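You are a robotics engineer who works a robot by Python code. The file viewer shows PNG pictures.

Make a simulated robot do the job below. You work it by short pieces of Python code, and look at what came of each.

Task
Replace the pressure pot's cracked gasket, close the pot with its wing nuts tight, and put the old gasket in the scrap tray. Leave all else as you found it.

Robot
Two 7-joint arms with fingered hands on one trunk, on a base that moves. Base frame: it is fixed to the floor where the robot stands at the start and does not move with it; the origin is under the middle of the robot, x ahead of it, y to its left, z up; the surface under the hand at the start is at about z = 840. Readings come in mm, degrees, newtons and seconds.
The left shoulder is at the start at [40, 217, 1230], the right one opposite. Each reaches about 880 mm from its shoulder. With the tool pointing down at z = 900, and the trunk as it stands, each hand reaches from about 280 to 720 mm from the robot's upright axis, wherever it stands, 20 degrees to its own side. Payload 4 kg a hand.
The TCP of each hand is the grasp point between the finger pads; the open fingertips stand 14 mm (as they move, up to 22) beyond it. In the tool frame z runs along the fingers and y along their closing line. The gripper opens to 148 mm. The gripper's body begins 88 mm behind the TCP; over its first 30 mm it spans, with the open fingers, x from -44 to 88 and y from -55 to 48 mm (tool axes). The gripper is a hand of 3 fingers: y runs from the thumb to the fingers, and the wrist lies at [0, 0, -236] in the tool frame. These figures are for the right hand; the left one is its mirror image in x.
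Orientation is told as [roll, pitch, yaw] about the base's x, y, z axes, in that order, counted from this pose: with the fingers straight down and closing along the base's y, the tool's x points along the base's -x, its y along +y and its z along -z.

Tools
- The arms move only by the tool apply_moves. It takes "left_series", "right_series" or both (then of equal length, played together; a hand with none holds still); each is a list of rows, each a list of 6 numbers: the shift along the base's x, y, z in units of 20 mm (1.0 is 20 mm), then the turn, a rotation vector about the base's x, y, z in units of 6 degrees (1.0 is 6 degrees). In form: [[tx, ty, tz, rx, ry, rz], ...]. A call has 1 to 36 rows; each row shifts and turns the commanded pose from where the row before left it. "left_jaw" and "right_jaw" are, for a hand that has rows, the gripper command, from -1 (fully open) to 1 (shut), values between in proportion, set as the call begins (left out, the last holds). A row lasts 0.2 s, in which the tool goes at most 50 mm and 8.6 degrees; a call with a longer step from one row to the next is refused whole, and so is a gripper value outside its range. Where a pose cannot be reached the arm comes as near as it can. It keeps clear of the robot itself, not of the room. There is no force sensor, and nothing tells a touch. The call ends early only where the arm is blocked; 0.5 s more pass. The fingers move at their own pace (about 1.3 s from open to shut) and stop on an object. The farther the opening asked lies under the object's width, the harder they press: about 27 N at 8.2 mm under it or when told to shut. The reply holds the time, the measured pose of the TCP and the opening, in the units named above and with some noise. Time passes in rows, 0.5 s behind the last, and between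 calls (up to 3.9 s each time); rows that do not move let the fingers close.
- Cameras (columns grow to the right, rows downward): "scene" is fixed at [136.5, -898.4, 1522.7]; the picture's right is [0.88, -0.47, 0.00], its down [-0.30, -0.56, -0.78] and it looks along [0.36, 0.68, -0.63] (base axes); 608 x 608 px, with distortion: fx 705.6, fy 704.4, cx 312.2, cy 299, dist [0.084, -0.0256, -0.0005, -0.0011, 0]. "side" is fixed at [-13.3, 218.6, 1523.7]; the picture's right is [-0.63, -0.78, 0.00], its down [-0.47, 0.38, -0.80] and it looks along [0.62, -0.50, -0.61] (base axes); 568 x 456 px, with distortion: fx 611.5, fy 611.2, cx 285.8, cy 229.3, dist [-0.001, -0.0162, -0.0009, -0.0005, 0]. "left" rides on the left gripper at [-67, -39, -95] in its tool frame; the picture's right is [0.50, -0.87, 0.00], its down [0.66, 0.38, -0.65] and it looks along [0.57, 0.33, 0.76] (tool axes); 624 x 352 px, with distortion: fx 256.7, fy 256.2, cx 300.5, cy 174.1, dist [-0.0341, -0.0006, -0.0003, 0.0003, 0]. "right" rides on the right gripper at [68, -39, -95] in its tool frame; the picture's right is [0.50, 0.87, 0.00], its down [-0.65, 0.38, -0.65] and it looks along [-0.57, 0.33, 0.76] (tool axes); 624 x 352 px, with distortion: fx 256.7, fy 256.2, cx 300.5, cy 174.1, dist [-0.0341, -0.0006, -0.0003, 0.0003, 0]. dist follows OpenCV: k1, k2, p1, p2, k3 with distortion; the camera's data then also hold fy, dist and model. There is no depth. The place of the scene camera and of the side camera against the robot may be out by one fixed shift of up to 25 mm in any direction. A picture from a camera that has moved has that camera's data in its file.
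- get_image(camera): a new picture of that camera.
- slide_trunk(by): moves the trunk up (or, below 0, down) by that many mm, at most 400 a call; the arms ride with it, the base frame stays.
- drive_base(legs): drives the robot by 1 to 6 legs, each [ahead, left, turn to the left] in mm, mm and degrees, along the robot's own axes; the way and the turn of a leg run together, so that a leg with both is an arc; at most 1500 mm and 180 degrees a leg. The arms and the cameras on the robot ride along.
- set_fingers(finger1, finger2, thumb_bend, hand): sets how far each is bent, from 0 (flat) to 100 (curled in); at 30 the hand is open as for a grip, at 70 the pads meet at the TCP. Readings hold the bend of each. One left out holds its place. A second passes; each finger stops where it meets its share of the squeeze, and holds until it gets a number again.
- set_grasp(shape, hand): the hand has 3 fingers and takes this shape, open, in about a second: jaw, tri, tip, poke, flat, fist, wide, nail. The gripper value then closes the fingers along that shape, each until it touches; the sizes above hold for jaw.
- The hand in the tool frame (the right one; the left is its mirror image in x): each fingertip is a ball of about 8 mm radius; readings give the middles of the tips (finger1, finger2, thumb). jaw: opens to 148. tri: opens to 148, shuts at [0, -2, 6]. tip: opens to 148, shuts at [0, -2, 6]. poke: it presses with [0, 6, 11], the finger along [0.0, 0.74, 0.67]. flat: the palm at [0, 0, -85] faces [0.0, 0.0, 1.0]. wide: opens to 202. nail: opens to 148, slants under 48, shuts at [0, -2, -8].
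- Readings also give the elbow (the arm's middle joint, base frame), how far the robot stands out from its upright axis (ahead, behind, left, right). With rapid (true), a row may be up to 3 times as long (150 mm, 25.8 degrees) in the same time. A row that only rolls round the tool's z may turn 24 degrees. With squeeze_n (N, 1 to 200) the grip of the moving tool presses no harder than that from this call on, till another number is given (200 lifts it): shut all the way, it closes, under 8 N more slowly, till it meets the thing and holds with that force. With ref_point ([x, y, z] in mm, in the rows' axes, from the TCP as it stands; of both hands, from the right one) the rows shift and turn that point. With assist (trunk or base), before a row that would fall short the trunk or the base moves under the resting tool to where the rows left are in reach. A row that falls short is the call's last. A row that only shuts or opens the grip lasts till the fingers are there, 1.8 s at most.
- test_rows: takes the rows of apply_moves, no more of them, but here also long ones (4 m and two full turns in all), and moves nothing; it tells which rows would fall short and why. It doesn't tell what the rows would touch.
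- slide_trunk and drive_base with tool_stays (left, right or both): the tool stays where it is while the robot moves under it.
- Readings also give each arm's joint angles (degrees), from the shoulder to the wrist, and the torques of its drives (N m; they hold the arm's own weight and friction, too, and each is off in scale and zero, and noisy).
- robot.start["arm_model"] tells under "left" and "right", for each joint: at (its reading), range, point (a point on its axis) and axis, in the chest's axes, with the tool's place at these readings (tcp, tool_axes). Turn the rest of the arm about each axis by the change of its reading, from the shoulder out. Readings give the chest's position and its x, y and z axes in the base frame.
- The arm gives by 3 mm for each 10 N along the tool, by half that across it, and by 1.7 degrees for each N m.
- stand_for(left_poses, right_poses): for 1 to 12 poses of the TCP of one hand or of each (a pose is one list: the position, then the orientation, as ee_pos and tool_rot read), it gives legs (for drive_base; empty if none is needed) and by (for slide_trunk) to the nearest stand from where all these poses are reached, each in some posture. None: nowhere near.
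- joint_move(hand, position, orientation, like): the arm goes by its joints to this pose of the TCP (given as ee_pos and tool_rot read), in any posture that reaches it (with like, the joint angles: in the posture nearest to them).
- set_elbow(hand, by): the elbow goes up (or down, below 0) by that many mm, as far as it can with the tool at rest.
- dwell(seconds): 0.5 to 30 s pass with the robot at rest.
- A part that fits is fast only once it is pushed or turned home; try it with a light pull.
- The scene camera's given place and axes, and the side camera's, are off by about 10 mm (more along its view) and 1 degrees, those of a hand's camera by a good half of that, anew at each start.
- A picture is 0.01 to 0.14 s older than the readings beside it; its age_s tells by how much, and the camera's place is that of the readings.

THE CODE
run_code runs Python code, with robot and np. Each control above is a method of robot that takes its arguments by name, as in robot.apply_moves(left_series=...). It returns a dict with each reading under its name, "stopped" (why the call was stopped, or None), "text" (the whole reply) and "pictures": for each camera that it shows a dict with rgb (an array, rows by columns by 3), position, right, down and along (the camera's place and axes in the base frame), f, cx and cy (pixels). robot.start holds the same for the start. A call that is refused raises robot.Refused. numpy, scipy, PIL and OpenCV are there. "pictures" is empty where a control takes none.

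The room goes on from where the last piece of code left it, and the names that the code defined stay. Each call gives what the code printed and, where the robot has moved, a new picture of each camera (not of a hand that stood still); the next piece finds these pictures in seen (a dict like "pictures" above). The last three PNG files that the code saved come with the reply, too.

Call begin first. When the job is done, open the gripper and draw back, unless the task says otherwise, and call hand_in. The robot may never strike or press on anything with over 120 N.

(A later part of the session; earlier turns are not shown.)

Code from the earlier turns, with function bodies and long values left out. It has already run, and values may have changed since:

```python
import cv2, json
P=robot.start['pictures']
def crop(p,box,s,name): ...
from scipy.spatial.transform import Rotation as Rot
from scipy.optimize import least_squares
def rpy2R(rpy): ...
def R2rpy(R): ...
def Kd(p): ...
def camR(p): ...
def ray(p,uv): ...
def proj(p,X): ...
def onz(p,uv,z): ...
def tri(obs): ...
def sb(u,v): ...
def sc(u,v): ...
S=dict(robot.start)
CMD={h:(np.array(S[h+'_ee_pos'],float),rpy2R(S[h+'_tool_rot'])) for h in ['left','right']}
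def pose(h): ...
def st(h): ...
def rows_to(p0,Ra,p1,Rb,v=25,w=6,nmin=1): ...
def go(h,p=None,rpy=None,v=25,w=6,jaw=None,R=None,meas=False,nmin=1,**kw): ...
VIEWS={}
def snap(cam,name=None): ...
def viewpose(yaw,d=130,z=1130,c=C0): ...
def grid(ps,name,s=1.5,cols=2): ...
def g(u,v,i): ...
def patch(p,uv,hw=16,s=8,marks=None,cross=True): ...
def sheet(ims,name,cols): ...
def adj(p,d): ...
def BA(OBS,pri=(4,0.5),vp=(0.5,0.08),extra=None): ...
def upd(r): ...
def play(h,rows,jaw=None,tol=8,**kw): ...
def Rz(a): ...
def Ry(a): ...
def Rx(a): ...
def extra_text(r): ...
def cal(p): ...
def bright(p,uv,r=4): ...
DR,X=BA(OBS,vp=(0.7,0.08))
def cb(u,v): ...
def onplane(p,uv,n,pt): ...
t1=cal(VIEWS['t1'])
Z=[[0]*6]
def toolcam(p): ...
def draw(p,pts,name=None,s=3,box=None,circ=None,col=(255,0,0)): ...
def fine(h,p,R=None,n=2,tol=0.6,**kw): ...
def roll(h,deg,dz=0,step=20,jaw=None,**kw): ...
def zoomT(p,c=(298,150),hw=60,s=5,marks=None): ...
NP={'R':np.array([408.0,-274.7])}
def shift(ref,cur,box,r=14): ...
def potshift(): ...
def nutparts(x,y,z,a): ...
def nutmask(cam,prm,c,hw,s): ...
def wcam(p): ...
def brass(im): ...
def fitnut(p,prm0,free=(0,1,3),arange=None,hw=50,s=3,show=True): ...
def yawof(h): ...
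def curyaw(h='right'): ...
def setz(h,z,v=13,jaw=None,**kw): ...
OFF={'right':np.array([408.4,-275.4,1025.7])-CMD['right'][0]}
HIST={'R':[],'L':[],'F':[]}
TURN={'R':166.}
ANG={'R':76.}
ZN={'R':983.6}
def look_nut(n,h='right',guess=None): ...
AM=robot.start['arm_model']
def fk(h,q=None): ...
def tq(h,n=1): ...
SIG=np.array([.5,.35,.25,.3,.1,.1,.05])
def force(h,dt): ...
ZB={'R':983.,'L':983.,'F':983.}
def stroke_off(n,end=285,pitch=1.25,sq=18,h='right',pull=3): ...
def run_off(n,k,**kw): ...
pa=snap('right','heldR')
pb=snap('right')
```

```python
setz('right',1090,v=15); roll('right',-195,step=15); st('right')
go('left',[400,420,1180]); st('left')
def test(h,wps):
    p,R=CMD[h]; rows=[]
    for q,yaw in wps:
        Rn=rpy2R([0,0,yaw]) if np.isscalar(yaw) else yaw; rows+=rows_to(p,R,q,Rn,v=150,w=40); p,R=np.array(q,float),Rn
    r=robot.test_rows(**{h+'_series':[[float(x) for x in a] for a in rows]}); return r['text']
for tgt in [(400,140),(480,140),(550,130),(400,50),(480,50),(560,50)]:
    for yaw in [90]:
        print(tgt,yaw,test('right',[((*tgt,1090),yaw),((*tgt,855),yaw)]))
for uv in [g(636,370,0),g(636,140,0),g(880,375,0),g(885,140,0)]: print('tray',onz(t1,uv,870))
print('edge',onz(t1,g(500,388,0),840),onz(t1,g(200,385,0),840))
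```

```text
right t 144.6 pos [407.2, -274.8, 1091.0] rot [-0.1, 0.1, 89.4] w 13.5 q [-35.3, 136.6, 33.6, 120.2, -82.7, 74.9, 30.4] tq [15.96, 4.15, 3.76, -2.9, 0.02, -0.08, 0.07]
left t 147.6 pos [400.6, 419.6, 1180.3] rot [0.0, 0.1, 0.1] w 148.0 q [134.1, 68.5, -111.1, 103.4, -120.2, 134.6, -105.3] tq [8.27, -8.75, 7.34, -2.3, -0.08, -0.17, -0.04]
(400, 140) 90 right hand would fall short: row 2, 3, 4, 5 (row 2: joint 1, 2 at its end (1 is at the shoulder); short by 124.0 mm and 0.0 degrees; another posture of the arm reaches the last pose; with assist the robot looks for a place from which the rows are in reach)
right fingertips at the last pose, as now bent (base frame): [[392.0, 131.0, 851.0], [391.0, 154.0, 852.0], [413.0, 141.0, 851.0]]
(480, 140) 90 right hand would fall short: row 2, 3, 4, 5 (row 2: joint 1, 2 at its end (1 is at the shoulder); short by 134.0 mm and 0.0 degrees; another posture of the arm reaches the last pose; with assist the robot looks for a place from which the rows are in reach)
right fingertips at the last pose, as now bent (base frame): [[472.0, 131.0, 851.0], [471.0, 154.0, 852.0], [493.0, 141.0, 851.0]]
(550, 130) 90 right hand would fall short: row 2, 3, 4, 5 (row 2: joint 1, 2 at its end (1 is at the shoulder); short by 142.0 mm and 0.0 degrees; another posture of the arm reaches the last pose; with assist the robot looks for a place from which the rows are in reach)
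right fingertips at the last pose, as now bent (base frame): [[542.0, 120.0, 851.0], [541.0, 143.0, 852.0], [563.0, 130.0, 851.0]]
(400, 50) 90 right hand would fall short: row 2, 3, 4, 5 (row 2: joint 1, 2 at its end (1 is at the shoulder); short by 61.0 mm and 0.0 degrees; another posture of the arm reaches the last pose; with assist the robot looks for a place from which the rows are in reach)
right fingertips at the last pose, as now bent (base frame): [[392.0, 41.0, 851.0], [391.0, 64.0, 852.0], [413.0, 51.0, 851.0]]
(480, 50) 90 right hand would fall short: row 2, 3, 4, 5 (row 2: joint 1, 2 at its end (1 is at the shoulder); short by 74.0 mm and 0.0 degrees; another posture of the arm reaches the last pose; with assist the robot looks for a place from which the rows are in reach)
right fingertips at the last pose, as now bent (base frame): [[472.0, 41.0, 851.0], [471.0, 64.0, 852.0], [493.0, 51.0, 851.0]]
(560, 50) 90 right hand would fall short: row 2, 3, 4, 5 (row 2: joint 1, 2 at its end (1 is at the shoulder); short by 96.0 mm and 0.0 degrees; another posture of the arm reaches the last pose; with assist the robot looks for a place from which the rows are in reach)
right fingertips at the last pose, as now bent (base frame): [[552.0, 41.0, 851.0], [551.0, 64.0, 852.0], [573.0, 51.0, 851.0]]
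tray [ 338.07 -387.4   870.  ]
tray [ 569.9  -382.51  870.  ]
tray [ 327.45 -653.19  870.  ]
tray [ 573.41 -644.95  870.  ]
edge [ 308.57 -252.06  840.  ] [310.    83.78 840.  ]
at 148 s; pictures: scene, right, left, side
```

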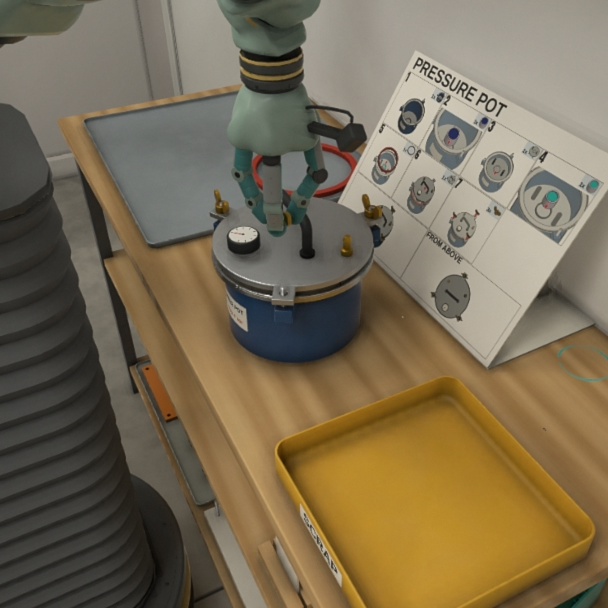

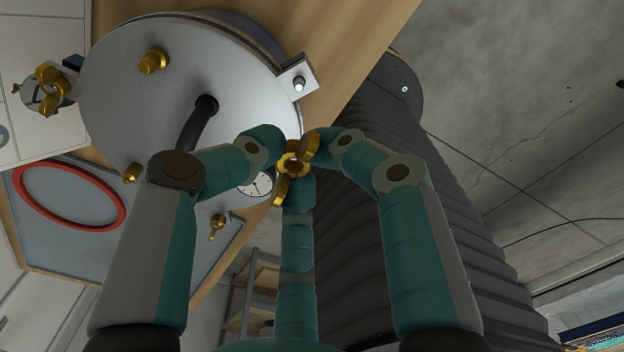

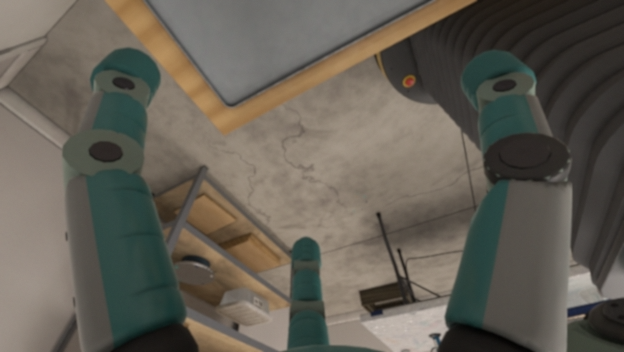

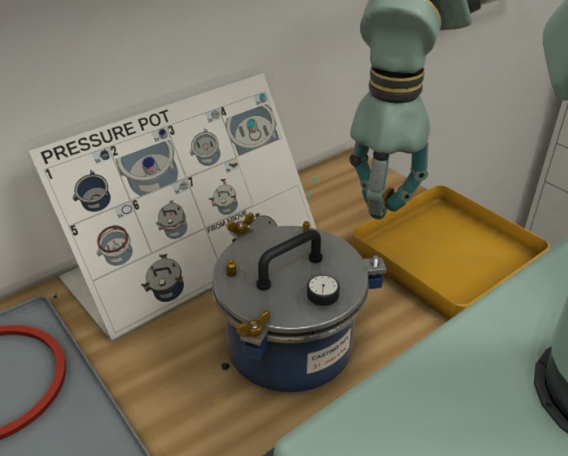

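```python
def fkR(h,q):
    m=AM[h]; dq=np.array(q,float)-np.array(m['at']); Rr=np.eye(3); tt=np.zeros(3); pts=[]
    for i in range(7):
        p=Rr@np.array(m['point'][i])+tt; a=Rr@np.array(m['axis'][i]); a/=np.linalg.norm(a); pts.append(p)
        Ri=Rot.from_rotvec(a*dq[i],degrees=True).as_matrix(); Rr=Ri@Rr; tt=Ri@(tt-p)+p
    Cx=np.array(S['chest axes']).T; c=np.array(S['chest position'])
    return Cx@(Rr@np.array(m['tcp'])+tt)+c, Cx@Rr@np.array(m['tool_axes']).T, np.array(pts)@Cx.T+c
def ik(h,p,R,q0,w=0.01):
    lo,hi=np.array(AM[h]['range']).T
    def f(q):
        t,Rq,_=fkR(h,q); return np.r_[t-p,3*Rot.from_matrix(Rq@R.T).as_rotvec(degrees=True),w*(q-q0)]
    s=least_squares(f,np.clip(q0,lo+1,hi-1),bounds=(lo,hi)); return s.x,np.linalg.norm(s.fun[:6]),fkR(h,s.x)[2][3]
np.set_printoptions(precision=1)
q0=np.array([100,30,-85,105,-105,110,0.])
for nm,p in [('sw',(400,-380,1200)),('R',(408,-275,1000)),('F',(586,-176,1000)),('L',(413,-71,1000)),('m1',(400,140,855)),('m2',(480,140,855)),('m3',(550,130,855)),('b1',(400,50,855)),('b2',(480,50,855)),('b3',(560,50,855)),('m1h',(400,140,1090)),('tray',(450,-520,900))]:
    print(nm,*ik('right',np.array(p,float),rpy2R([0,0,0]),q0))
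```

```text
sw [ 118.3   65.2  -87.9  104.4 -131.9  149.7   72. ] 0.003258343493977901 [ 198.6 -532.3 1316.1]
R [  77.5   57.5  -72.3  121.8 -134.9  123.6  110.2] 0.006123158860967252 [ 257.5 -506.  1190.8]
F [  85.6   27.9  -80.5   75.7 -135.6  118.5   97.1] 0.004515739287307265 [ 376.1 -358.4 1208.6]
L [  73.3   23.   -67.2  115.9 -154.3  143.8  121.5] 0.006023754097498529 [ 375.8 -331.1 1140.7]
m1 [  60.8   -8.   -79.5   83.4 -164.   123.8  132.8] 0.006387631113786229 [ 355.  -133.9 1059.3]
m2 [  66.9  -10.9  -80.1   63.2 -153.1  112.   125.1] 0.005698226063718565 [ 366.9 -115.4 1095.4]
m3 [  74.2  -17.4  -87.9   36.4 -134.5   98.3  114.4] 0.005682935648678091 [ 367.2  -76.1 1137.4]
b1 [  59.7    6.1  -78.4   99.3 -164.   126.8  132. ] 0.00688276034997735 [ 359.4 -223.3 1049.6]
b2 [  63.5    3.4  -75.9   81.  -158.8  119.4  121.9] 0.005833515189424679 [ 371.1 -206.6 1072. ]
b3 [  71.4   -2.7  -81.8   55.2 -143.2  104.8  114.1] 0.005185869111492964 [ 386.1 -167.  1117.5]
m1h [  88.2  -10.1  -69.3   86.3 -150.1  143.8  128.7] 0.00567109017623255 [ 395.  -122.  1228.7]
tray [  76.3   71.8  -88.9   84.3 -120.7   92.8   75.1] 0.005097380009234517 [ 179.1 -551.  1196.4]
at 148 s; pictures: none, as the robot has not moved
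```

```python
for sh in [200,250]:
  for nm,tgt,z in [('R',(408,-275),1000),('F',(586,-176),1000),('L',(413,-71),1000),('m1',(390,140),855),('m2',(470,140),855),('m3',(540,130),855),('b1',(380,50),855),('b2',(460,50),855),('b3',(540,50),855)]:
    q=(tgt[0],tgt[1]-sh)
    print(sh,nm,test('right',[((*q,1090),90),((*q,z),90)]).split('\n')[0][:170], ik('right',np.array([*q,z],float),rpy2R([0,0,90]),np.array(S['right_joint angles']))[::2])
```

```text
200 R every row is in reach (array([-34.6, 117.4,  13.1, 103.3, -92. ,  73.4,  -0.3]), array([ 163.1, -534.5, 1356.3]))
200 F every row is in reach (array([-65.6, 143.5,  37.1,  67.7, -76.6,  77.7,  -7.8]), array([ 327.4, -415.8, 1333.6]))
200 L every row is in reach (array([-49. , 137.2,  32.4, 120.9, -92. ,  63. ,  41. ]), array([ 267.2, -449.8, 1393.3]))
200 m1 right hand would fall short: row 2, 3, 4 (row 2: joint 1, 2 at its end (1 is at the shoulder); short by 58.0 mm and 0.0 degrees; another posture of the arm reaches the la (array([ -66. ,  147. ,   36.1,  129. , -113.4,   32.5,   86.3]), array([ 338.7, -397.4, 1335.9]))
200 m2 right hand would fall short: row 2, 3, 4 (row 2: joint 1, 2 at its end (1 is at the shoulder); short by 79.0 mm and 0.0 degrees; another posture of the arm reaches the la (array([ -66. ,  147. ,   37.1,  119.8, -104.5,   30.5,   75. ]), array([ 338.8, -397. , 1336.3]))
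200 m3 right hand would fall short: row 2, 3, 4 (row 2: joint 1, 2 at its end (1 is at the shoulder); short by 101.0 mm and 0.0 degrees; another posture of the arm reaches the l (array([-66. , 147. ,  37. , 112.1, -97.6,  28.7,  65.6]), array([ 338.7, -397.1, 1336.2]))
200 b1 right hand would fall short: row 3 (row 3: joint 1, 2 at its end (1 is at the shoulder); short by 117.0 mm and 0.0 degrees; another posture of the arm reaches the last po (array([ -66. ,  147. ,   29.9,  127.9, -115.6,   36.3,   83. ]), array([ 338. , -399.7, 1333.7]))
200 b2 right hand would fall short: row 2, 3 (row 2: joint 1, 2 at its end (1 is at the shoulder); short by 60.0 mm and 0.0 degrees; another posture of the arm reaches the last  (array([ -66. ,  147. ,   31.5,  117. , -102.5,   33.9,   67.9]), array([ 338.2, -399. , 1334.2]))
200 b3 right hand would fall short: row 2, 3, 4 (row 2: joint 1, 2 at its end (1 is at the shoulder); short by 35.0 mm and 0.0 degrees; another posture of the arm reaches the la (array([-66. , 147. ,  32.3, 107.8, -92.8,  31.1,  56.3]), array([ 338.3, -398.8, 1334.5]))
250 R every row is in reach (array([-33.3, 114.8,  10.6,  95.3, -91. ,  76.1, -11.2]), array([ 151.9, -542.4, 1345.9]))
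250 F every row is in reach (array([-66. , 141.9,  33.3,  61.2, -73. ,  78.9, -17.4]), array([ 322.2, -425.8, 1327.7]))
250 L every row is in reach (array([-45.7, 131.2,  27.5, 118.4, -92.4,  65.2,  31.4]), array([ 238.2, -479. , 1385.9]))
250 m1 right hand would fall short: row 2, 3, 4 (row 2: joint 1, 2 at its end (1 is at the shoulder); short by 9.0 mm and 0.0 degrees; another posture of the arm reaches the las (array([ -66. ,  147. ,   32.9,  127.8, -113.7,   34.6,   83.5]), array([ 338.4, -398.5, 1334.7]))
250 m2 right hand would fall short: row 2, 3, 4 (row 2: joint 1, 2 at its end (1 is at the shoulder); short by 32.0 mm and 0.0 degrees; another posture of the arm reaches the la (array([ -66. ,  147. ,   34.2,  117.8, -102.9,   32.3,   70.4]), array([ 338.5, -398.1, 1335.2]))
250 m3 right hand would fall short: row 2, 3, 4 (row 2: joint 1, 2 at its end (1 is at the shoulder); short by 58.0 mm and 0.0 degrees; another posture of the arm reaches the la (array([-66. , 147. ,  34.2, 109.5, -94.9,  30.2,  60. ]), array([ 338.5, -398.1, 1335.2]))
250 b1 right hand would fall short: row 3 (row 3: joint 1, 2 at its end (1 is at the shoulder); short by 49.0 mm and 0.0 degrees; another posture of the arm reaches the last pos (array([ -66. ,  147. ,   25.9,  126.1, -115.7,   37.5,   79.9]), array([ 337.5, -401.2, 1332.4]))
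250 b2 right hand would fall short: row 3 (row 3: joint 1, 2 at its end (1 is at the shoulder); short by 84.0 mm and 0.0 degrees; another posture of the arm reaches the last pos (array([-66. , 147. ,  27.9, 114. , -99.5,  35. ,  61.9]), array([ 337.8, -400.4, 1333. ]))
250 b3 right hand would fall short: row 3, 4 (row 3: joint 1, 2 at its end (1 is at the shoulder); short by 79.0 mm and 0.0 degrees; another posture of the arm reaches the last  (array([-66. , 147. ,  28.9, 104.3, -88.4,  32.1,  49. ]), array([ 337.9, -400. , 1333.3]))
at 148 s; pictures: scene, side
```

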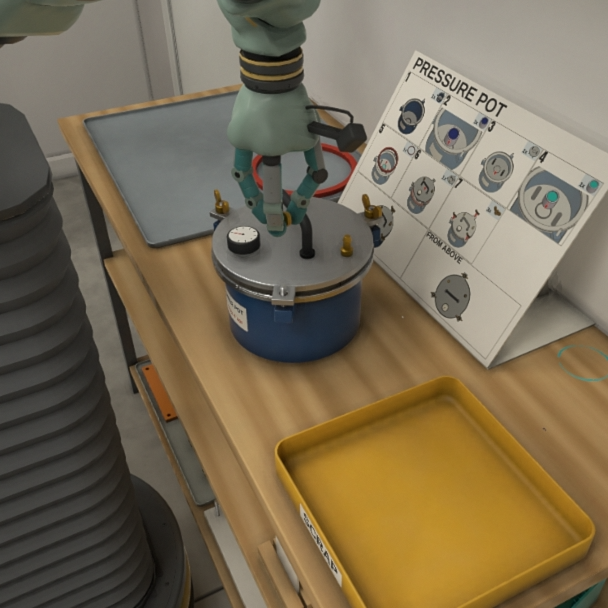

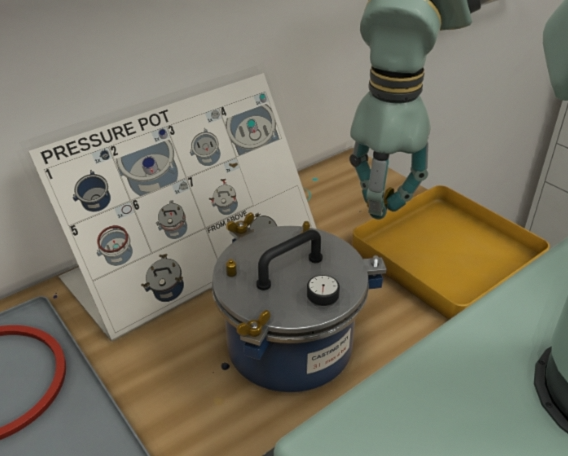

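```python
def ike(h,p,R,q0,ez,dz=0):
    lo,hi=np.array(AM[h]['range']).T; lo=lo+4; hi=hi-4
    def f(q):
        t,Rq,pts=fkR(h,q); return np.r_[t-p,3*Rot.from_matrix(Rq@R.T).as_rotvec(degrees=True),0.02*(pts[3][2]-ez),0.001*(q-q0)]
    s=least_squares(f,np.clip(q0,lo+1,hi-1),bounds=(lo,hi)); return s.x,round(np.linalg.norm(s.fun[:6]),1),fkR(h,s.x)[2][3]
q0=np.array([110,30,-95,105,-105,110,0.])
for sh in [0,150]:
  for nm,p in [('R',(408,-275,1000)),('F',(586,-176,1000)),('L',(413,-71,1000)),('m1',(400,140,855)),('m2',(480,140,855)),('b1',(380,50,855)),('b2',(460,50,855)),('b3',(540,50,855)),('tray',(450,-520,900))]:
    print(sh,nm,*ike('right',np.array(p,float)-[0,sh,0],rpy2R([0,0,90]),q0,1330))
```

```text
0 R [ 119.2   53.  -128.1  121.8 -105.6   82.1   38.1] 0.0 [ 257.6 -490.7 1329.9]
0 F [ 109.9   22.3 -127.9   75.7  -85.3   79.6   19. ] 0.0 [ 372.7 -329.9 1329.9]
0 L [ 108.8   23.  -112.8  115.9 -103.7   81.8   64.1] 0.0 [ 372.4 -330.9 1330. ]
0 m1 [ 100.3  -19.  -131.3   83.5  -85.5   55.8   76.4] 0.1 [ 376.3  -73.3 1269.7]
0 m2 [  95.3  -19.  -132.2   63.2  -78.9   64.    53.7] 0.1 [ 378.7  -73.6 1239.8]
0 b1 [ 109.9  -14.9 -143.   103.2  -83.7   35.8   90.2] 0.0 [ 375.9 -102.1 1325.1]
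0 b2 [ 105.3  -11.7 -143.    86.   -71.4   44.6   63.7] 0.0 [ 388.  -121.7 1299. ]
0 b3 [  98.5  -12.1 -143.    62.9  -64.1   57.3   39.6] 0.0 [ 393.2 -119.4 1257.6]
0 tray [ 112.3   65.1 -143.    84.3  -94.7   69.4   -8.2] 0.0 [ 206.7 -537.1 1272. ]
150 R [ 131.8   68.5 -143.   109.9 -105.9   86.8    7.9] 0.0 [ 168.4 -546.6 1312.2]
150 F [ 112.8   35.  -136.1   72.2  -82.6   79.3    0.8] 0.0 [ 335.4 -405.8 1329.9]
150 L [ 114.8   45.5 -122.3  121.8 -105.6   82.1   46.4] 0.0 [ 295.5 -456.3 1330. ]
150 m1 [ 108.1   -3.9 -143.   107.1  -93.1   39.4   88. ] 0.0 [ 392.8 -170.8 1319.1]
150 m2 [ 104.7   -2.7 -143.    89.1  -76.8   45.4   60.6] 0.0 [ 398.3 -178.  1298.5]
150 b1 [ 106.5   12.4 -143.   119.3 -112.4   45.8   92. ] 0.0 [ 392.7 -274.2 1308.8]
150 b2 [ 105.6   11.6 -143.   102.   -92.3   45.4   66.5] 0.0 [ 394.7 -269.2 1303.2]
150 b3 [ 102.     8.5 -143.    81.   -75.6   51.    41.2] 0.0 [ 401.1 -249.5 1281.6]
150 tray [  99.3   61.  -143.    43.4  -72.8   76.4  -50.3] 0.1 [ 234.1 -524.3 1236.9]
at 148 s; pictures: none, as the robot has not moved
```

```python
go('right',[400,-420,1190],[0,0,90])
q,e,el=ike('right',np.array([400,-420,1190.]),rpy2R([0,0,90]),q0,1360); print(q,e,el)
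r=upd(robot.joint_move(hand='right',position=[400,-420,1190],orientation=[0,0,90],like=[float(x) for x in q])); print(r['text'])
CMD['right']=pose('right')
for tgt in [(400,140),(380,50),(460,50),(540,50)]:
    print(tgt,test('right',[((*tgt,1090),90),((*tgt,855),90)]).split('\n')[0][:200])
```

```text
[ 143.4   65.6 -124.4  101.2 -112.1  126.5  -13.3] 0.0 [ 155.1 -537.3 1360. ]
Traceback (most recent call last):
  File "code25", line 4, in <module>
    r=upd(robot.joint_move(hand='right',position=[400,-420,1190],orientation=[0,0,90],like=[float(x) for x in q])); print(r['text'])
          ~~~~~~~~~~~~~~~~^^^^^^^^^^^^^^^^^^^^^^^^^^^^^^^^^^^^^^^^^^^^^^^^^^^^^^^^^^^^^^^^^^^^^^^^^^^^^^^^^^^^^^^
Refused: it found no way there; nothing moved
at 150 s; pictures: scene, right, side
```

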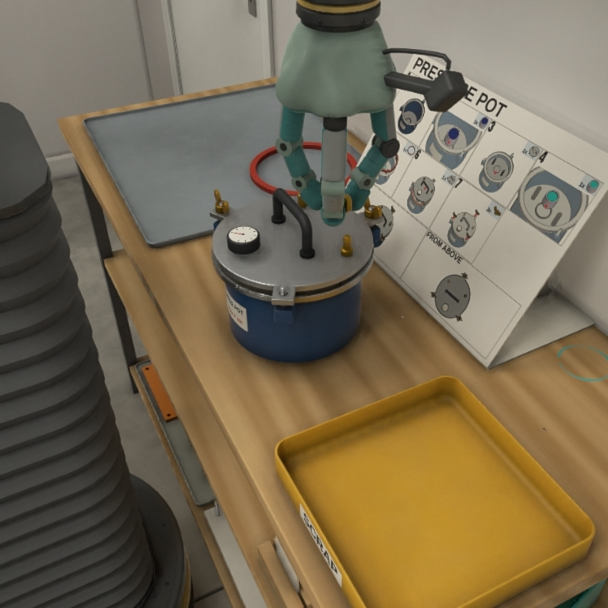

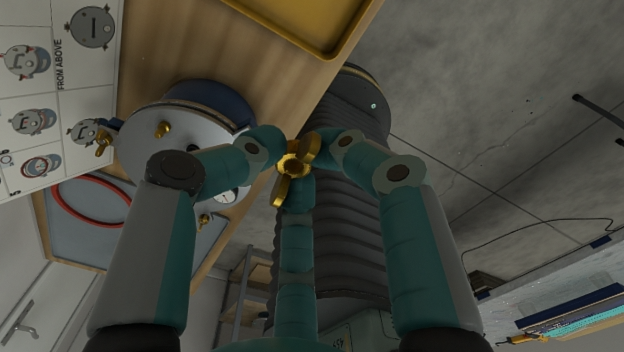

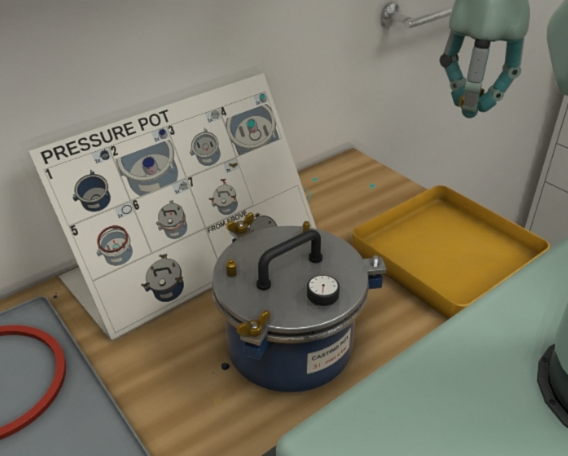

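```python
st('right'); print(S['right_elbow'])
qa=np.array(S['right_joint angles'])
for p in [(340,-540,1080),(330,-560,1120),(360,-520,1060)]:
  p=np.array(p,float)
  for ea in [1380,1320,1280]:
    for eb in [1300,1250,1200]:
        a,e1,el1=ike('right',p,rpy2R([0,0,90]),qa,ea); b,e2,el2=ike('right',p,rpy2R([0,0,90]),np.array([110,70,-95,105,-105,110,0.]),eb)
        path=np.array([fkR('right',a+(b-a)*s)[0] for s in np.linspace(0,1,21)])
        print(p,ea,eb,a,b,e1,e2,'dev %.0f'%np.linalg.norm(path-p,axis=1).max(),'sink %.0f'%(p[2]-path[:,2].min()))
```

```text
right t 149.8 pos [397.5, -418.3, 1190.2] rot [0.0, 0.0, 89.6] w 13.2 q [-14.7, 128.0, 18.6, 103.0, -84.6, 98.8, -8.0] tq [11.43, 9.02, 4.61, -4.23, 0.0, -0.05, 0.06]
[127.8, -497.1, 1446.7]
[ 340. -540. 1080.] 1380 1300 [ -0.4 115.  -11.1 103.2 -93.2  88.3 -18.3] [ 157.1   88.1 -143.   103.2 -131.9  129.9  -32.2] 0.0 0.0 dev 90 sink 64
[ 340. -540. 1080.] 1380 1250 [ -0.4 115.  -11.1 103.2 -93.2  88.3 -18.3] [ 157.1   88.2 -143.   103.2 -131.9  129.9  -32.2] 0.0 0.0 dev 90 sink 64
[ 340. -540. 1080.] 1380 1200 [ -0.4 115.  -11.1 103.2 -93.2  88.3 -18.3] [  28.2   82.4   -4.6  103.2 -155.6  152.9  -49.2] 0.0 0.0 dev 31 sink 3
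[ 340. -540. 1080.] 1320 1300 [   3.6  104.1   -2.9  103.2 -109.7  106.1  -21.6] [ 157.1   88.1 -143.   103.2 -131.9  129.9  -32.2] 0.0 0.0 dev 51 sink 39
[ 340. -540. 1080.] 1320 1250 [   3.6  104.1   -2.9  103.2 -109.7  106.1  -21.6] [ 157.1   88.2 -143.   103.2 -131.9  129.9  -32.2] 0.0 0.0 dev 51 sink 39
[ 340. -540. 1080.] 1320 1200 [   3.6  104.1   -2.9  103.2 -109.7  106.1  -21.6] [  28.2   82.4   -4.6  103.2 -155.6  152.9  -49.2] 0.0 0.0 dev 21 sink 2
[ 340. -540. 1080.] 1280 1300 [   2.7   97.1    5.5  103.2 -121.4  118.8  -26.4] [ 157.1   88.1 -143.   103.2 -131.9  129.9  -32.2] 0.0 0.0 dev 27 sink 22
[ 340. -540. 1080.] 1280 1250 [   2.7   97.1    5.5  103.2 -121.4  118.8  -26.4] [ 157.1   88.2 -143.   103.2 -131.9  129.9  -32.2] 0.0 0.0 dev 27 sink 22
[ 340. -540. 1080.] 1280 1200 [   2.7   97.1    5.5  103.2 -121.4  118.8  -26.4] [  28.2   82.4   -4.6  103.2 -155.6  152.9  -49.2] 0.0 0.0 dev 15 sink 2
[ 330. -560. 1120.] 1380 1300 [  5.9 114.6 -10.9  98.7 -96.6  99.1 -26.9] [ 164.1   87.7 -143.    98.7 -140.6  143.2  -45.5] 0.0 0.0 dev 95 sink 74
[ 330. -560. 1120.] 1380 1250 [  5.9 114.6 -10.9  98.7 -96.6  99.1 -26.9] [ 137.1   88.5 -114.7   98.7 -144.   146.3  -47.9] 0.0 0.0 dev 85 sink 56
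[ 330. -560. 1120.] 1380 1200 [  5.9 114.6 -10.9  98.7 -96.6  99.1 -26.9] [  47.3   86.3  -20.4   98.7 -158.9  160.   -59.3] 0.0 0.0 dev 42 sink 8
[ 330. -560. 1120.] 1320 1300 [   9.6  103.7   -1.8   98.7 -115.   117.9  -31.6] [ 164.1   87.7 -143.    98.7 -140.6  143.2  -45.5] 0.0 0.0 dev 54 sink 45
[ 330. -560. 1120.] 1320 1250 [   9.6  103.7   -1.8   98.7 -115.   117.9  -31.6] [ 137.1   88.5 -114.7   98.7 -144.   146.3  -47.9] 0.0 0.0 dev 48 sink 34
[ 330. -560. 1120.] 1320 1200 [   9.6  103.7   -1.8   98.7 -115.   117.9  -31.6] [  47.3   86.3  -20.4   98.7 -158.9  160.   -59.3] 0.0 0.0 dev 26 sink 5
[ 330. -560. 1120.] 1280 1300 [   7.1   96.5    8.9   98.7 -129.4  132.4  -38.5] [ 164.1   87.7 -143.    98.7 -140.6  143.2  -45.5] 0.0 0.0 dev 28 sink 25
[ 330. -560. 1120.] 1280 1250 [   7.1   96.5    8.9   98.7 -129.4  132.4  -38.5] [ 137.1   88.5 -114.7   98.7 -144.   146.3  -47.9] 0.0 0.0 dev 25 sink 18
[ 330. -560. 1120.] 1280 1200 [   7.1   96.5    8.9   98.7 -129.4  132.4  -38.5] [  47.3   86.3  -20.4   98.7 -158.9  160.   -59.3] 0.0 0.0 dev 16 sink 4
[ 360. -520. 1060.] 1380 1300 [-10.1 115.8  -4.6 104.1 -91.5  82.9 -12.5] [ 149.6   83.8 -143.   104.1 -122.1  116.6  -21.2] 0.0 0.0 dev 94 sink 66
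[ 360. -520. 1060.] 1380 1250 [-10.1 115.8  -4.6 104.1 -91.5  82.9 -12.5] [ 121.3   85.8 -111.4  104.1 -127.9  122.8  -24.3] 0.0 0.0 dev 87 sink 46
[ 360. -520. 1060.] 1380 1200 [-10.1 115.8  -4.6 104.1 -91.5  82.9 -12.5] [  42.4   81.4  -23.4  104.  -147.6  142.6  -37.4] 0.0 0.0 dev 52 sink 8
[ 360. -520. 1060.] 1320 1300 [ -11.2  104.7    8.4  104.1 -107.7  100.6  -15.3] [ 149.6   83.8 -143.   104.1 -122.1  116.6  -21.2] 0.0 0.0 dev 58 sink 46
[ 360. -520. 1060.] 1320 1250 [ -11.2  104.7    8.4  104.1 -107.7  100.6  -15.3] [ 121.3   85.8 -111.4  104.1 -127.9  122.8  -24.3] 0.0 0.0 dev 54 sink 31
[ 360. -520. 1060.] 1320 1200 [ -11.2  104.7    8.4  104.1 -107.7  100.6  -15.3] [  42.4   81.4  -23.4  104.  -147.6  142.6  -37.4] 0.0 0.0 dev 39 sink 7
[ 360. -520. 1060.] 1280 1300 [ -21.8   98.    26.3  104.1 -118.7  112.8  -19.5] [ 149.6   83.8 -143.   104.1 -122.1  116.6  -21.2] 0.0 0.0 dev 38 sink 33
[ 360. -520. 1060.] 1280 1250 [ -21.8   98.    26.3  104.1 -118.7  112.8  -19.5] [ 121.3   85.8 -111.4  104.1 -127.9  122.8  -24.3] 0.0 0.0 dev 36 sink 21
[ 360. -520. 1060.] 1280 1200 [ -21.8   98.    26.3  104.1 -118.7  112.8  -19.5] [  42.4   81.4  -23.4  104.  -147.6  142.6  -37.4] 0.0 0.0 dev 33 sink 6
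at 150 s; pictures: none, as the robot has not moved
```

```python
pS=np.array([350,-535,1080.])
go('right',pS,[0,0,90]); st('right'); print(S['right_elbow'])
upd(robot.set_elbow(hand='right',by=float(1290-S['right_elbow'][2]))); st('right'); print(S['right_elbow'])
b,e2,el2=ik('right',pS,rpy2R([0,0,90]),np.array([125,85,-110,103,-130,128,-28.])); print(b,e2,el2)
r=upd(robot.joint_move(hand='right',position=[float(x) for x in pS],orientation=[0,0,90],like=[float(x) for x in b])); st('right'); print(S['right_elbow'])
CMD['right']=pose('right')
```

```text
right t 151.8 pos [347.2, -534.2, 1079.1] rot [0.0, 0.0, 89.6] w 13.2 q [0.5, 111.0, -6.3, 104.2, -99.5, 95.1, -17.1] tq [7.83, 12.3, 5.41, -2.72, -0.05, -0.03, 0.01]
[69.5, -556.2, 1356.6]
right t 153.1 pos [348.6, -535.6, 1080.9] rot [0.0, 0.1, 89.6] w 13.1 q [-1.1, 98.3, 9.0, 104.1, -119.6, 117.3, -23.7] tq [7.92, 12.41, 5.24, -1.58, 0.13, -0.17, 0.0]
[70.9, -577.2, 1286.6]
[ 125.1   87.1 -110.7  102.3 -132.5  130.4  -31.8] 0.00030964338663182315 [  82.5 -577.9 1247.6]
right t 158.4 pos [349.3, -535.7, 1081.0] rot [0.2, 0.0, 89.7] w 13.3 q [81.5, 87.9, -65.1, 103.6, -136.3, 134.3, -33.4] tq [8.29, 1.34, 4.81, -0.42, 0.1, -0.19, 0.05]
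[84.0, -582.3, 1241.3]
at 158 s; pictures: scene, right, side
```

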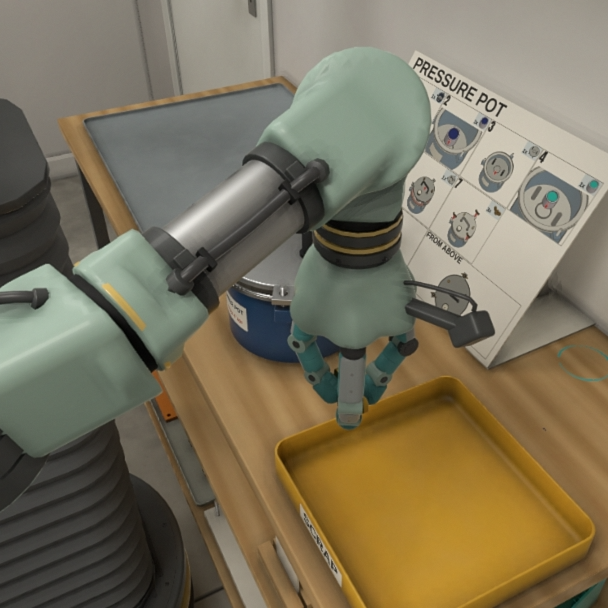

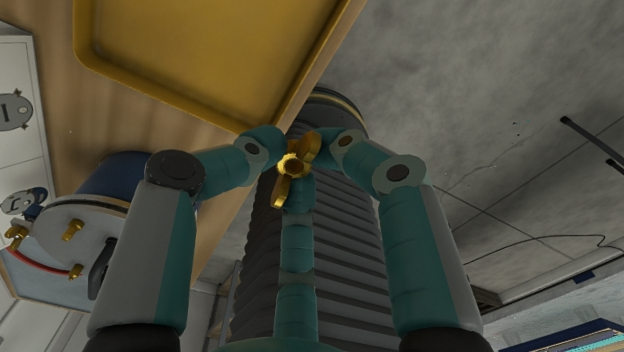

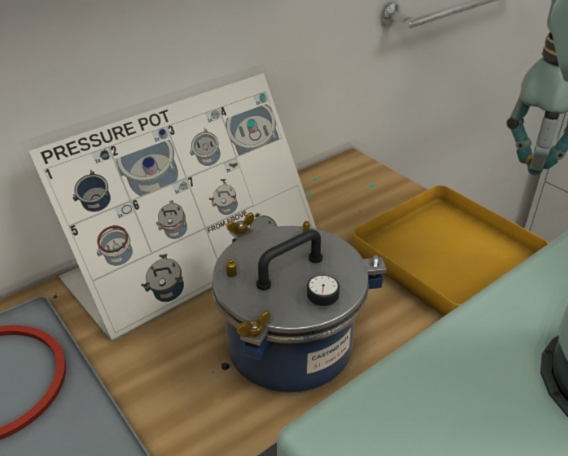

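```python
go('right',[430,-380,1110],[0,0,90],v=20); st('right'); print(S['right_elbow'])
upd(robot.set_elbow(hand='right',by=float(1380-S['right_elbow'][2]))); st('right'); print(S['right_elbow'])
go('right',[430,-100,1110],[0,0,90],v=25); st('right'); print(S['right_elbow'])
for tgt in [(400,140),(380,50),(460,50),(540,50)]:
    print(tgt,test('right',[((*tgt,1090),90),((*tgt,855),90)]).split('\n')[0][:200])
```

```text
right t 160.8 pos [430.1, -378.9, 1109.0] rot [-0.3, -0.2, 90.0] w 13.2 q [92.2, 65.9, -71.5, 108.2, -136.4, 139.6, -10.1] tq [14.2, -0.24, 4.81, -0.45, 0.06, -0.03, 0.04]
[216.3, -539.4, 1253.5]
right t 163.1 pos [430.6, -377.3, 1108.1] rot [-0.3, -0.3, 90.0] w 13.2 q [140.6, 59.5, -138.5, 108.1, -98.0, 96.7, 7.0] tq [14.41, -6.96, 5.39, -2.73, -0.13, 0.08, 0.01]
[185.1, -520.9, 1378.6]
right t 166.9 pos [431.8, -99.1, 1107.2] rot [-0.3, -0.2, 90.0] w 13.1 q [121.2, 27.5, -109.7, 111.5, -93.1, 91.3, 49.2] tq [20.04, -0.56, 4.86, -2.66, -0.03, -0.05, 0.04]
[335.9, -359.6, 1395.9]
(400, 140) every row is in reach
(380, 50) every row is in reach
(460, 50) every row is in reach
(540, 50) every row is in reach
at 167 s; pictures: scene, right, side
```

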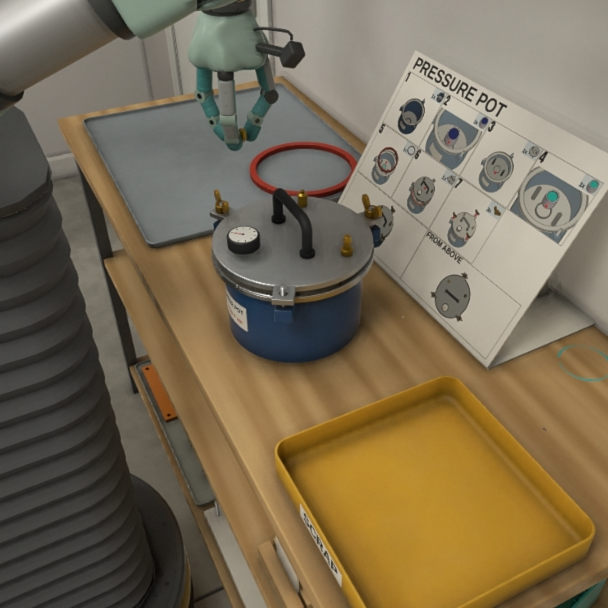

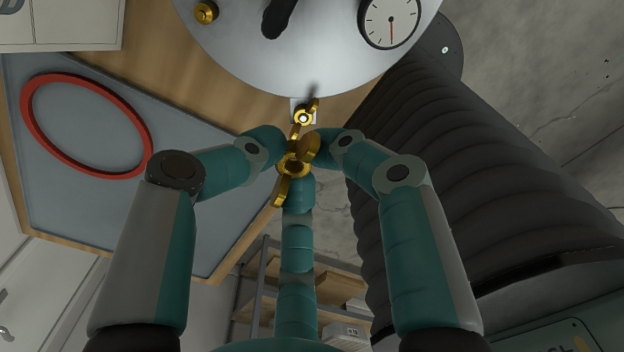

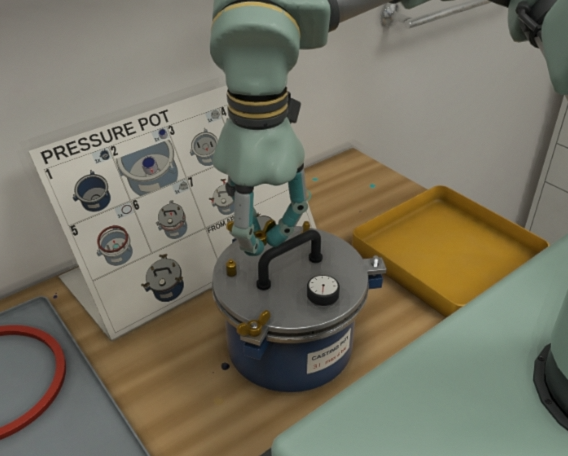

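```python
PARK={'R':np.array([385,140.]),'L':np.array([450,140.]),'F':np.array([515,140.])}
go('right',[*PARK['R'],1090],[0,0,90]); st('right'); print(S['right_elbow'])
go('right',[*PARK['R'],950],[0,0,90],v=20); st('right'); print(S['right_elbow'])
go('right',[*PARK['R'],880],[0,0,90],v=12); fine('right',[*PARK['R'],880],rpy2R([0,0,90]),n=1); st('right'); print(S['right_elbow'])
def probe(h,step,nmax,thr=4.5,verbose=True,**kw):
    play(h,[[0,0,step/20,0,0,0]],**kw); t0=tq(h,2); out=[]
    for i in range(nmax):
        play(h,[[0,0,step/20,0,0,0]],**kw); F=force(h,tq(h)-t0); out.append((CMD[h][0][2],S[h+'_ee_pos'][2],*F[:3]))
        if F[2]*-np.sign(step)>thr: break
    if verbose: print(np.array(out))
    return np.array(out)
```

```text
right t 169.7 pos [385.9, 140.0, 1088.0] rot [-0.2, -0.2, 90.0] w 13.2 q [116.5, -8.1, -102.1, 90.4, -89.8, 89.6, 65.7] tq [20.33, 3.12, 4.87, -3.1, -0.07, -0.09, 0.05]
[361.3, -137.1, 1381.6]
right t 171.7 pos [384.9, 140.2, 949.4] rot [-0.2, -0.2, 90.0] w 13.2 q [102.5, -10.9, -111.8, 92.5, -100.1, 77.6, 76.5] tq [20.58, 1.05, 4.91, -1.69, -0.12, -0.11, 0.07]
[388.0, -119.2, 1293.6]
right t 174.5 pos [384.7, 140.1, 879.3] rot [0.2, 0.4, 90.1] w 13.3 q [94.9, -12.8, -117.1, 89.0, -104.7, 73.3, 78.7] tq [20.97, 0.3, 4.65, -1.27, 0.02, 0.03, 0.05]
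[389.5, -108.8, 1247.0]
at 174 s; pictures: scene, right, side
```

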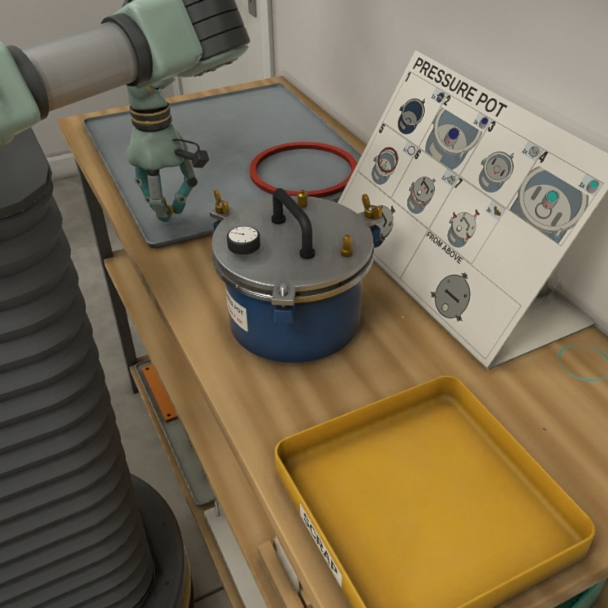

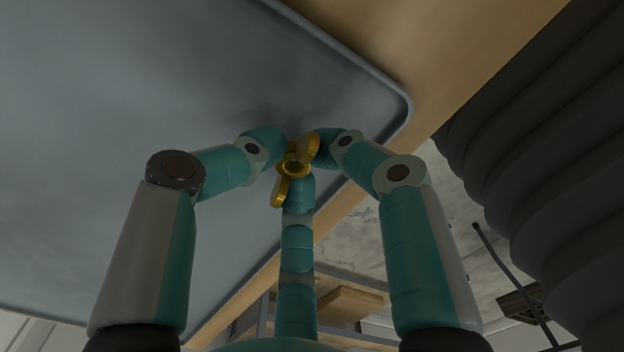

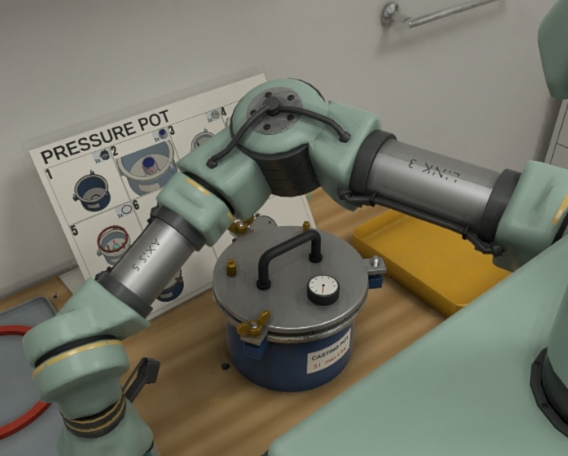

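```python
play('right',[[0,0,-6/20,0,0,0]]*2)
out=probe('right',-1.5,12)
p=snap('right'); sheet([patch(p,(298,160),70,6,cross=False)],'a.png',1); print(S['right_fingertips'])
```

```text
[[866.9 865.7   0.2  -0.3   1.1]
 [865.4 863.8   0.1  -0.1   0.6]
 [863.9 861.7   0.4  -0.5   0.4]
 [862.4 860.7   0.3  -0.2   0.9]
 [860.9 859.6   0.2  -0.5   0.9]
 [859.4 858.4   0.4  -0.8   3.5]
 [857.9 858.3   1.6  -0.5   6.4]]
[[10.8, 6.6, 6.0], [-12.5, 8.3, 4.8], [0.2, -14.0, 6.0]]
at 182 s; pictures: scene, right, side, a.png
```

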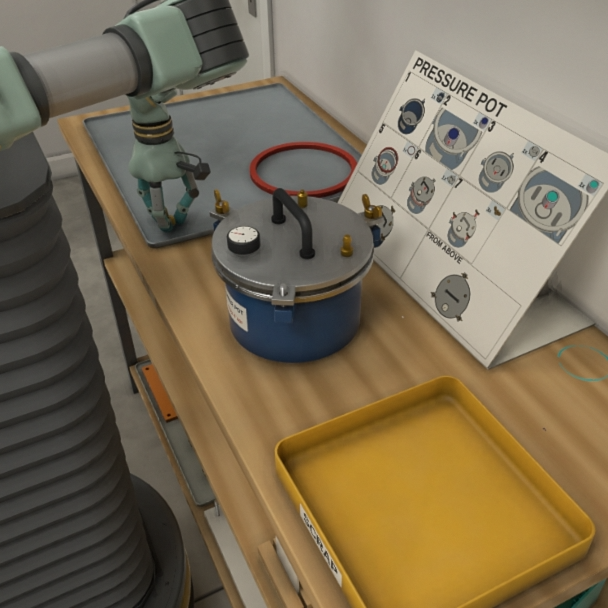

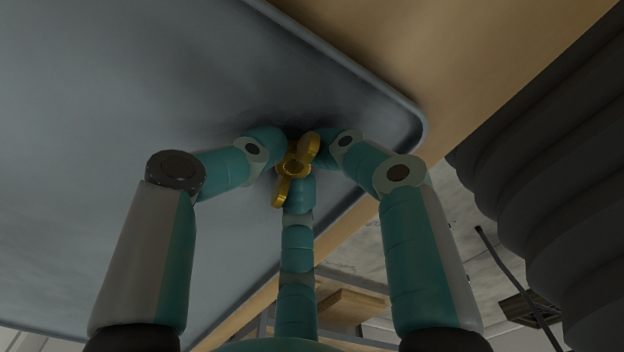

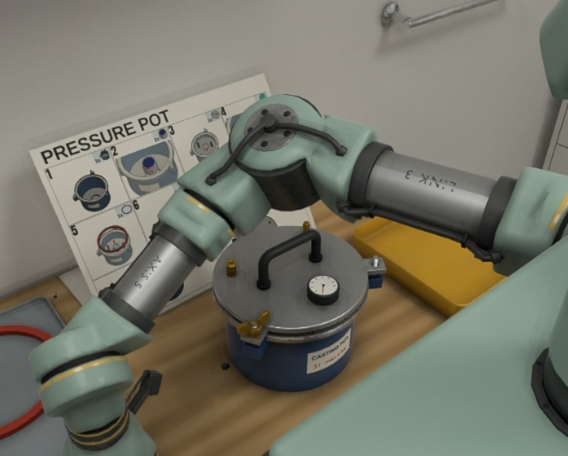

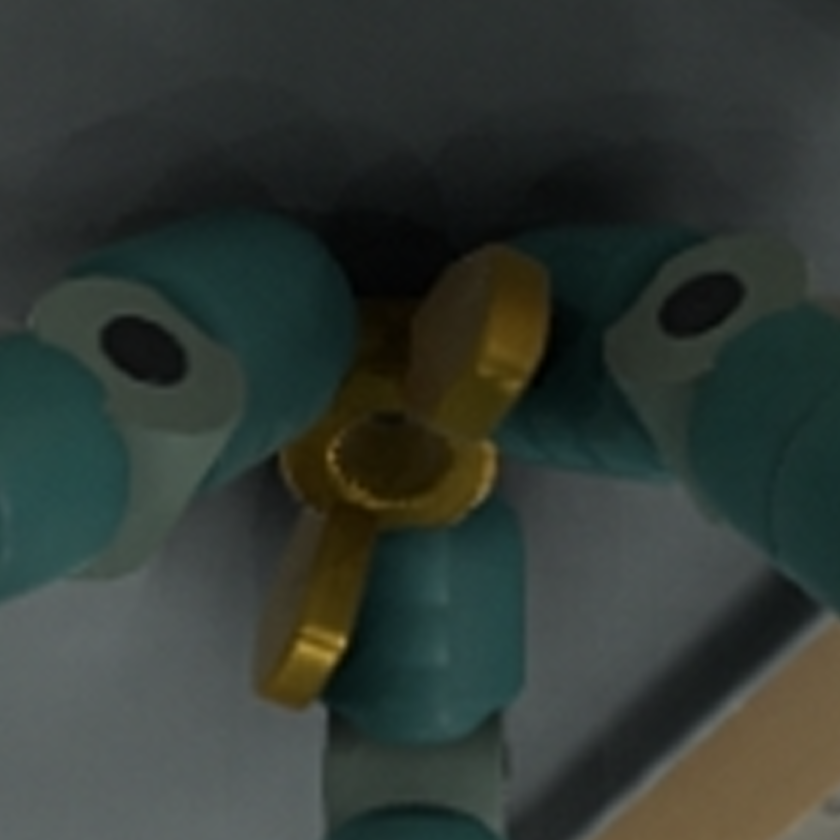

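```python
play('right',[[0,0,1.5/20,0,0,0]]); play('right',Z,jaw=0.4); play('right',[[0,0,9/20,0,0,0]]*3); st('right')
p=snap('right'); q,sc_,im=fitnut(p,[*PARK['R'],845,90],arange=np.arange(0,180,6),s=5); print(q,sc_); PARKED={'R':q}
sheet([im],'a.png',1)
go('right',[*PARK['R'],1070],[0,0,90]); 
NP['L']=X['L'][:2].copy(); NP['F']=X['F'][:2].copy()
go('right',[*NP['L'],1070],[0,0,89]); go('right',[*NP['L'],1027],[0,0,89],v=12); fine('right',[*NP['L'],1027],rpy2R([0,0,89]),n=1); r=upd(robot.dwell(seconds=.5)); st('right'); print(S['right_elbow']); print([l for l in r['text'].split('\n') if 'allow' in l])
```

```text
right t 186.0 pos [383.8, 138.7, 885.1] rot [0.1, 0.4, 90.0] w 44.8 q [95.4, -12.5, -116.7, 89.6, -104.6, 73.7, 78.8] tq [21.44, 0.77, 4.95, -0.66, 0.07, 0.12, 0.08]
[385.6 142.7 845.   96.7] 0.46710545592545427
right t 192.9 pos [415.7, -69.4, 1027.0] rot [0.0, 0.1, 88.6] w 44.8 q [113.3, 22.5, -112.9, 116.1, -99.3, 81.8, 64.6] tq [20.26, -0.3, 4.7, -2.09, 0.01, 0.01, 0.05]
[364.1, -335.1, 1356.1]
[]
at 193 s; pictures: scene, right, side, a.png
```

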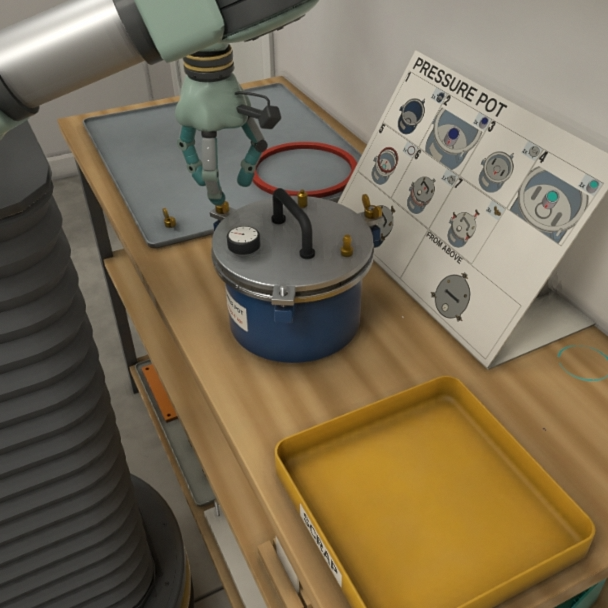

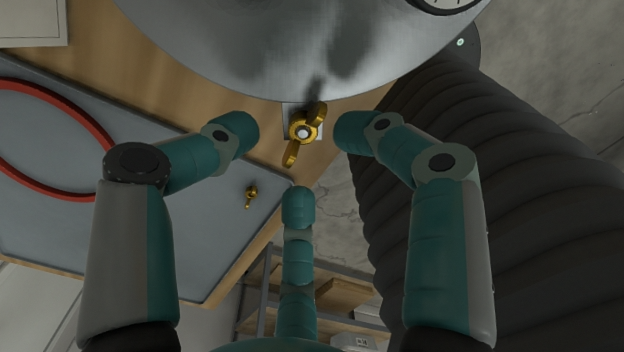

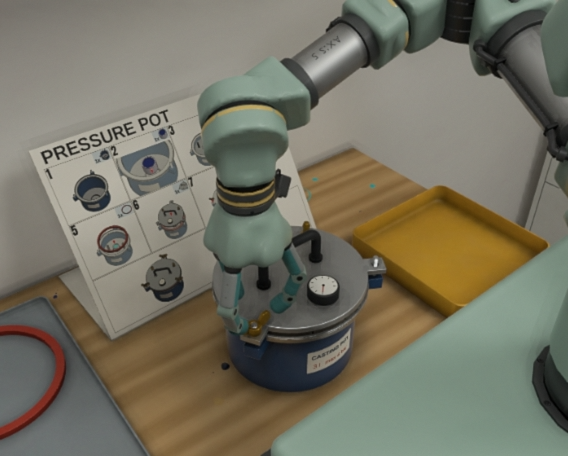

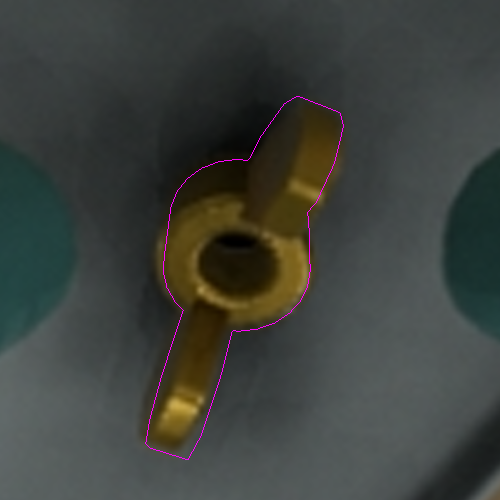

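```python
def centre(n,h='right',z=None,zb=None,apply=True,back=True):
    zb=ZN[n] if zb is None else zb; offs=[];ims=[];zs=[]
    y0=curyaw(h); sg=1 if y0<150 else -1
    for k in range(2):
        if k: roll(h,180*sg,step=24); upd(robot.dwell(seconds=.5))
        p=snap(h); t=p['tool'][0]; zs.append(t[2])
        q,sc_,im=fitnut(p,[t[0],t[1],zb,90],arange=np.arange(0,180,6),hw=45,s=4); offs.append(q[:2]-t[:2]); ims.append(im); print('  view',q,sc_,t)
        if k==0: ang=q[3]
    off=np.mean(offs,0); a=np.radians(y0+30); d=(offs[0]-offs[1])/2@np.array([np.cos(a),np.sin(a)])
    dzz=d*(97+np.mean(zs)-zb-10)/79
    print('offset',off,'height error %.1f'%dzz,'ang',ang)
    if back: roll(h,-180*sg,step=24)
    if apply: play(h,[[off[0]/20,off[1]/20,0,0,0,0],[0]*6])
    OFF[h][2]=np.mean(zs)-CMD[h][0][2]
    return off,ang,dzz,ims
ZN['L']=983.;ZN['F']=983.
off,ang,dzz,ims=centre('L'); st('right'); print(OFF)
p=snap('right'); q,sc_,im=fitnut(p,[*NP['L'],983,90],arange=np.arange(0,180,6),hw=45,s=4); print(q-np.r_[p['tool'][0],0]); sheet(ims+[im],'a.png',3)
```

```text
view [412.1 -68.8 983.   89.8] 0.41299017173516434 [ 415.7  -69.4 1027. ]
  view [414. -71. 983.  92.] 0.2355785537158631 [ 415.6  -69.1 1027.2]
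offset [-2.6 -0.6] height error 2.6 ang 89.81797682219502
right t 198.3 pos [411.8, -69.7, 1027.7] rot [0.2, 0.0, 88.7] w 44.8 q [113.8, 22.6, -113.2, 116.4, -98.5, 81.5, 64.4] tq [20.83, -0.01, 4.75, -1.78, -0.09, -0.08, 0.06]
{'right': array([-1.3,  0.3, -2.3])}
[ -1.    1.7 -44.7  89.7]
at 198 s; pictures: scene, side, a.png
```

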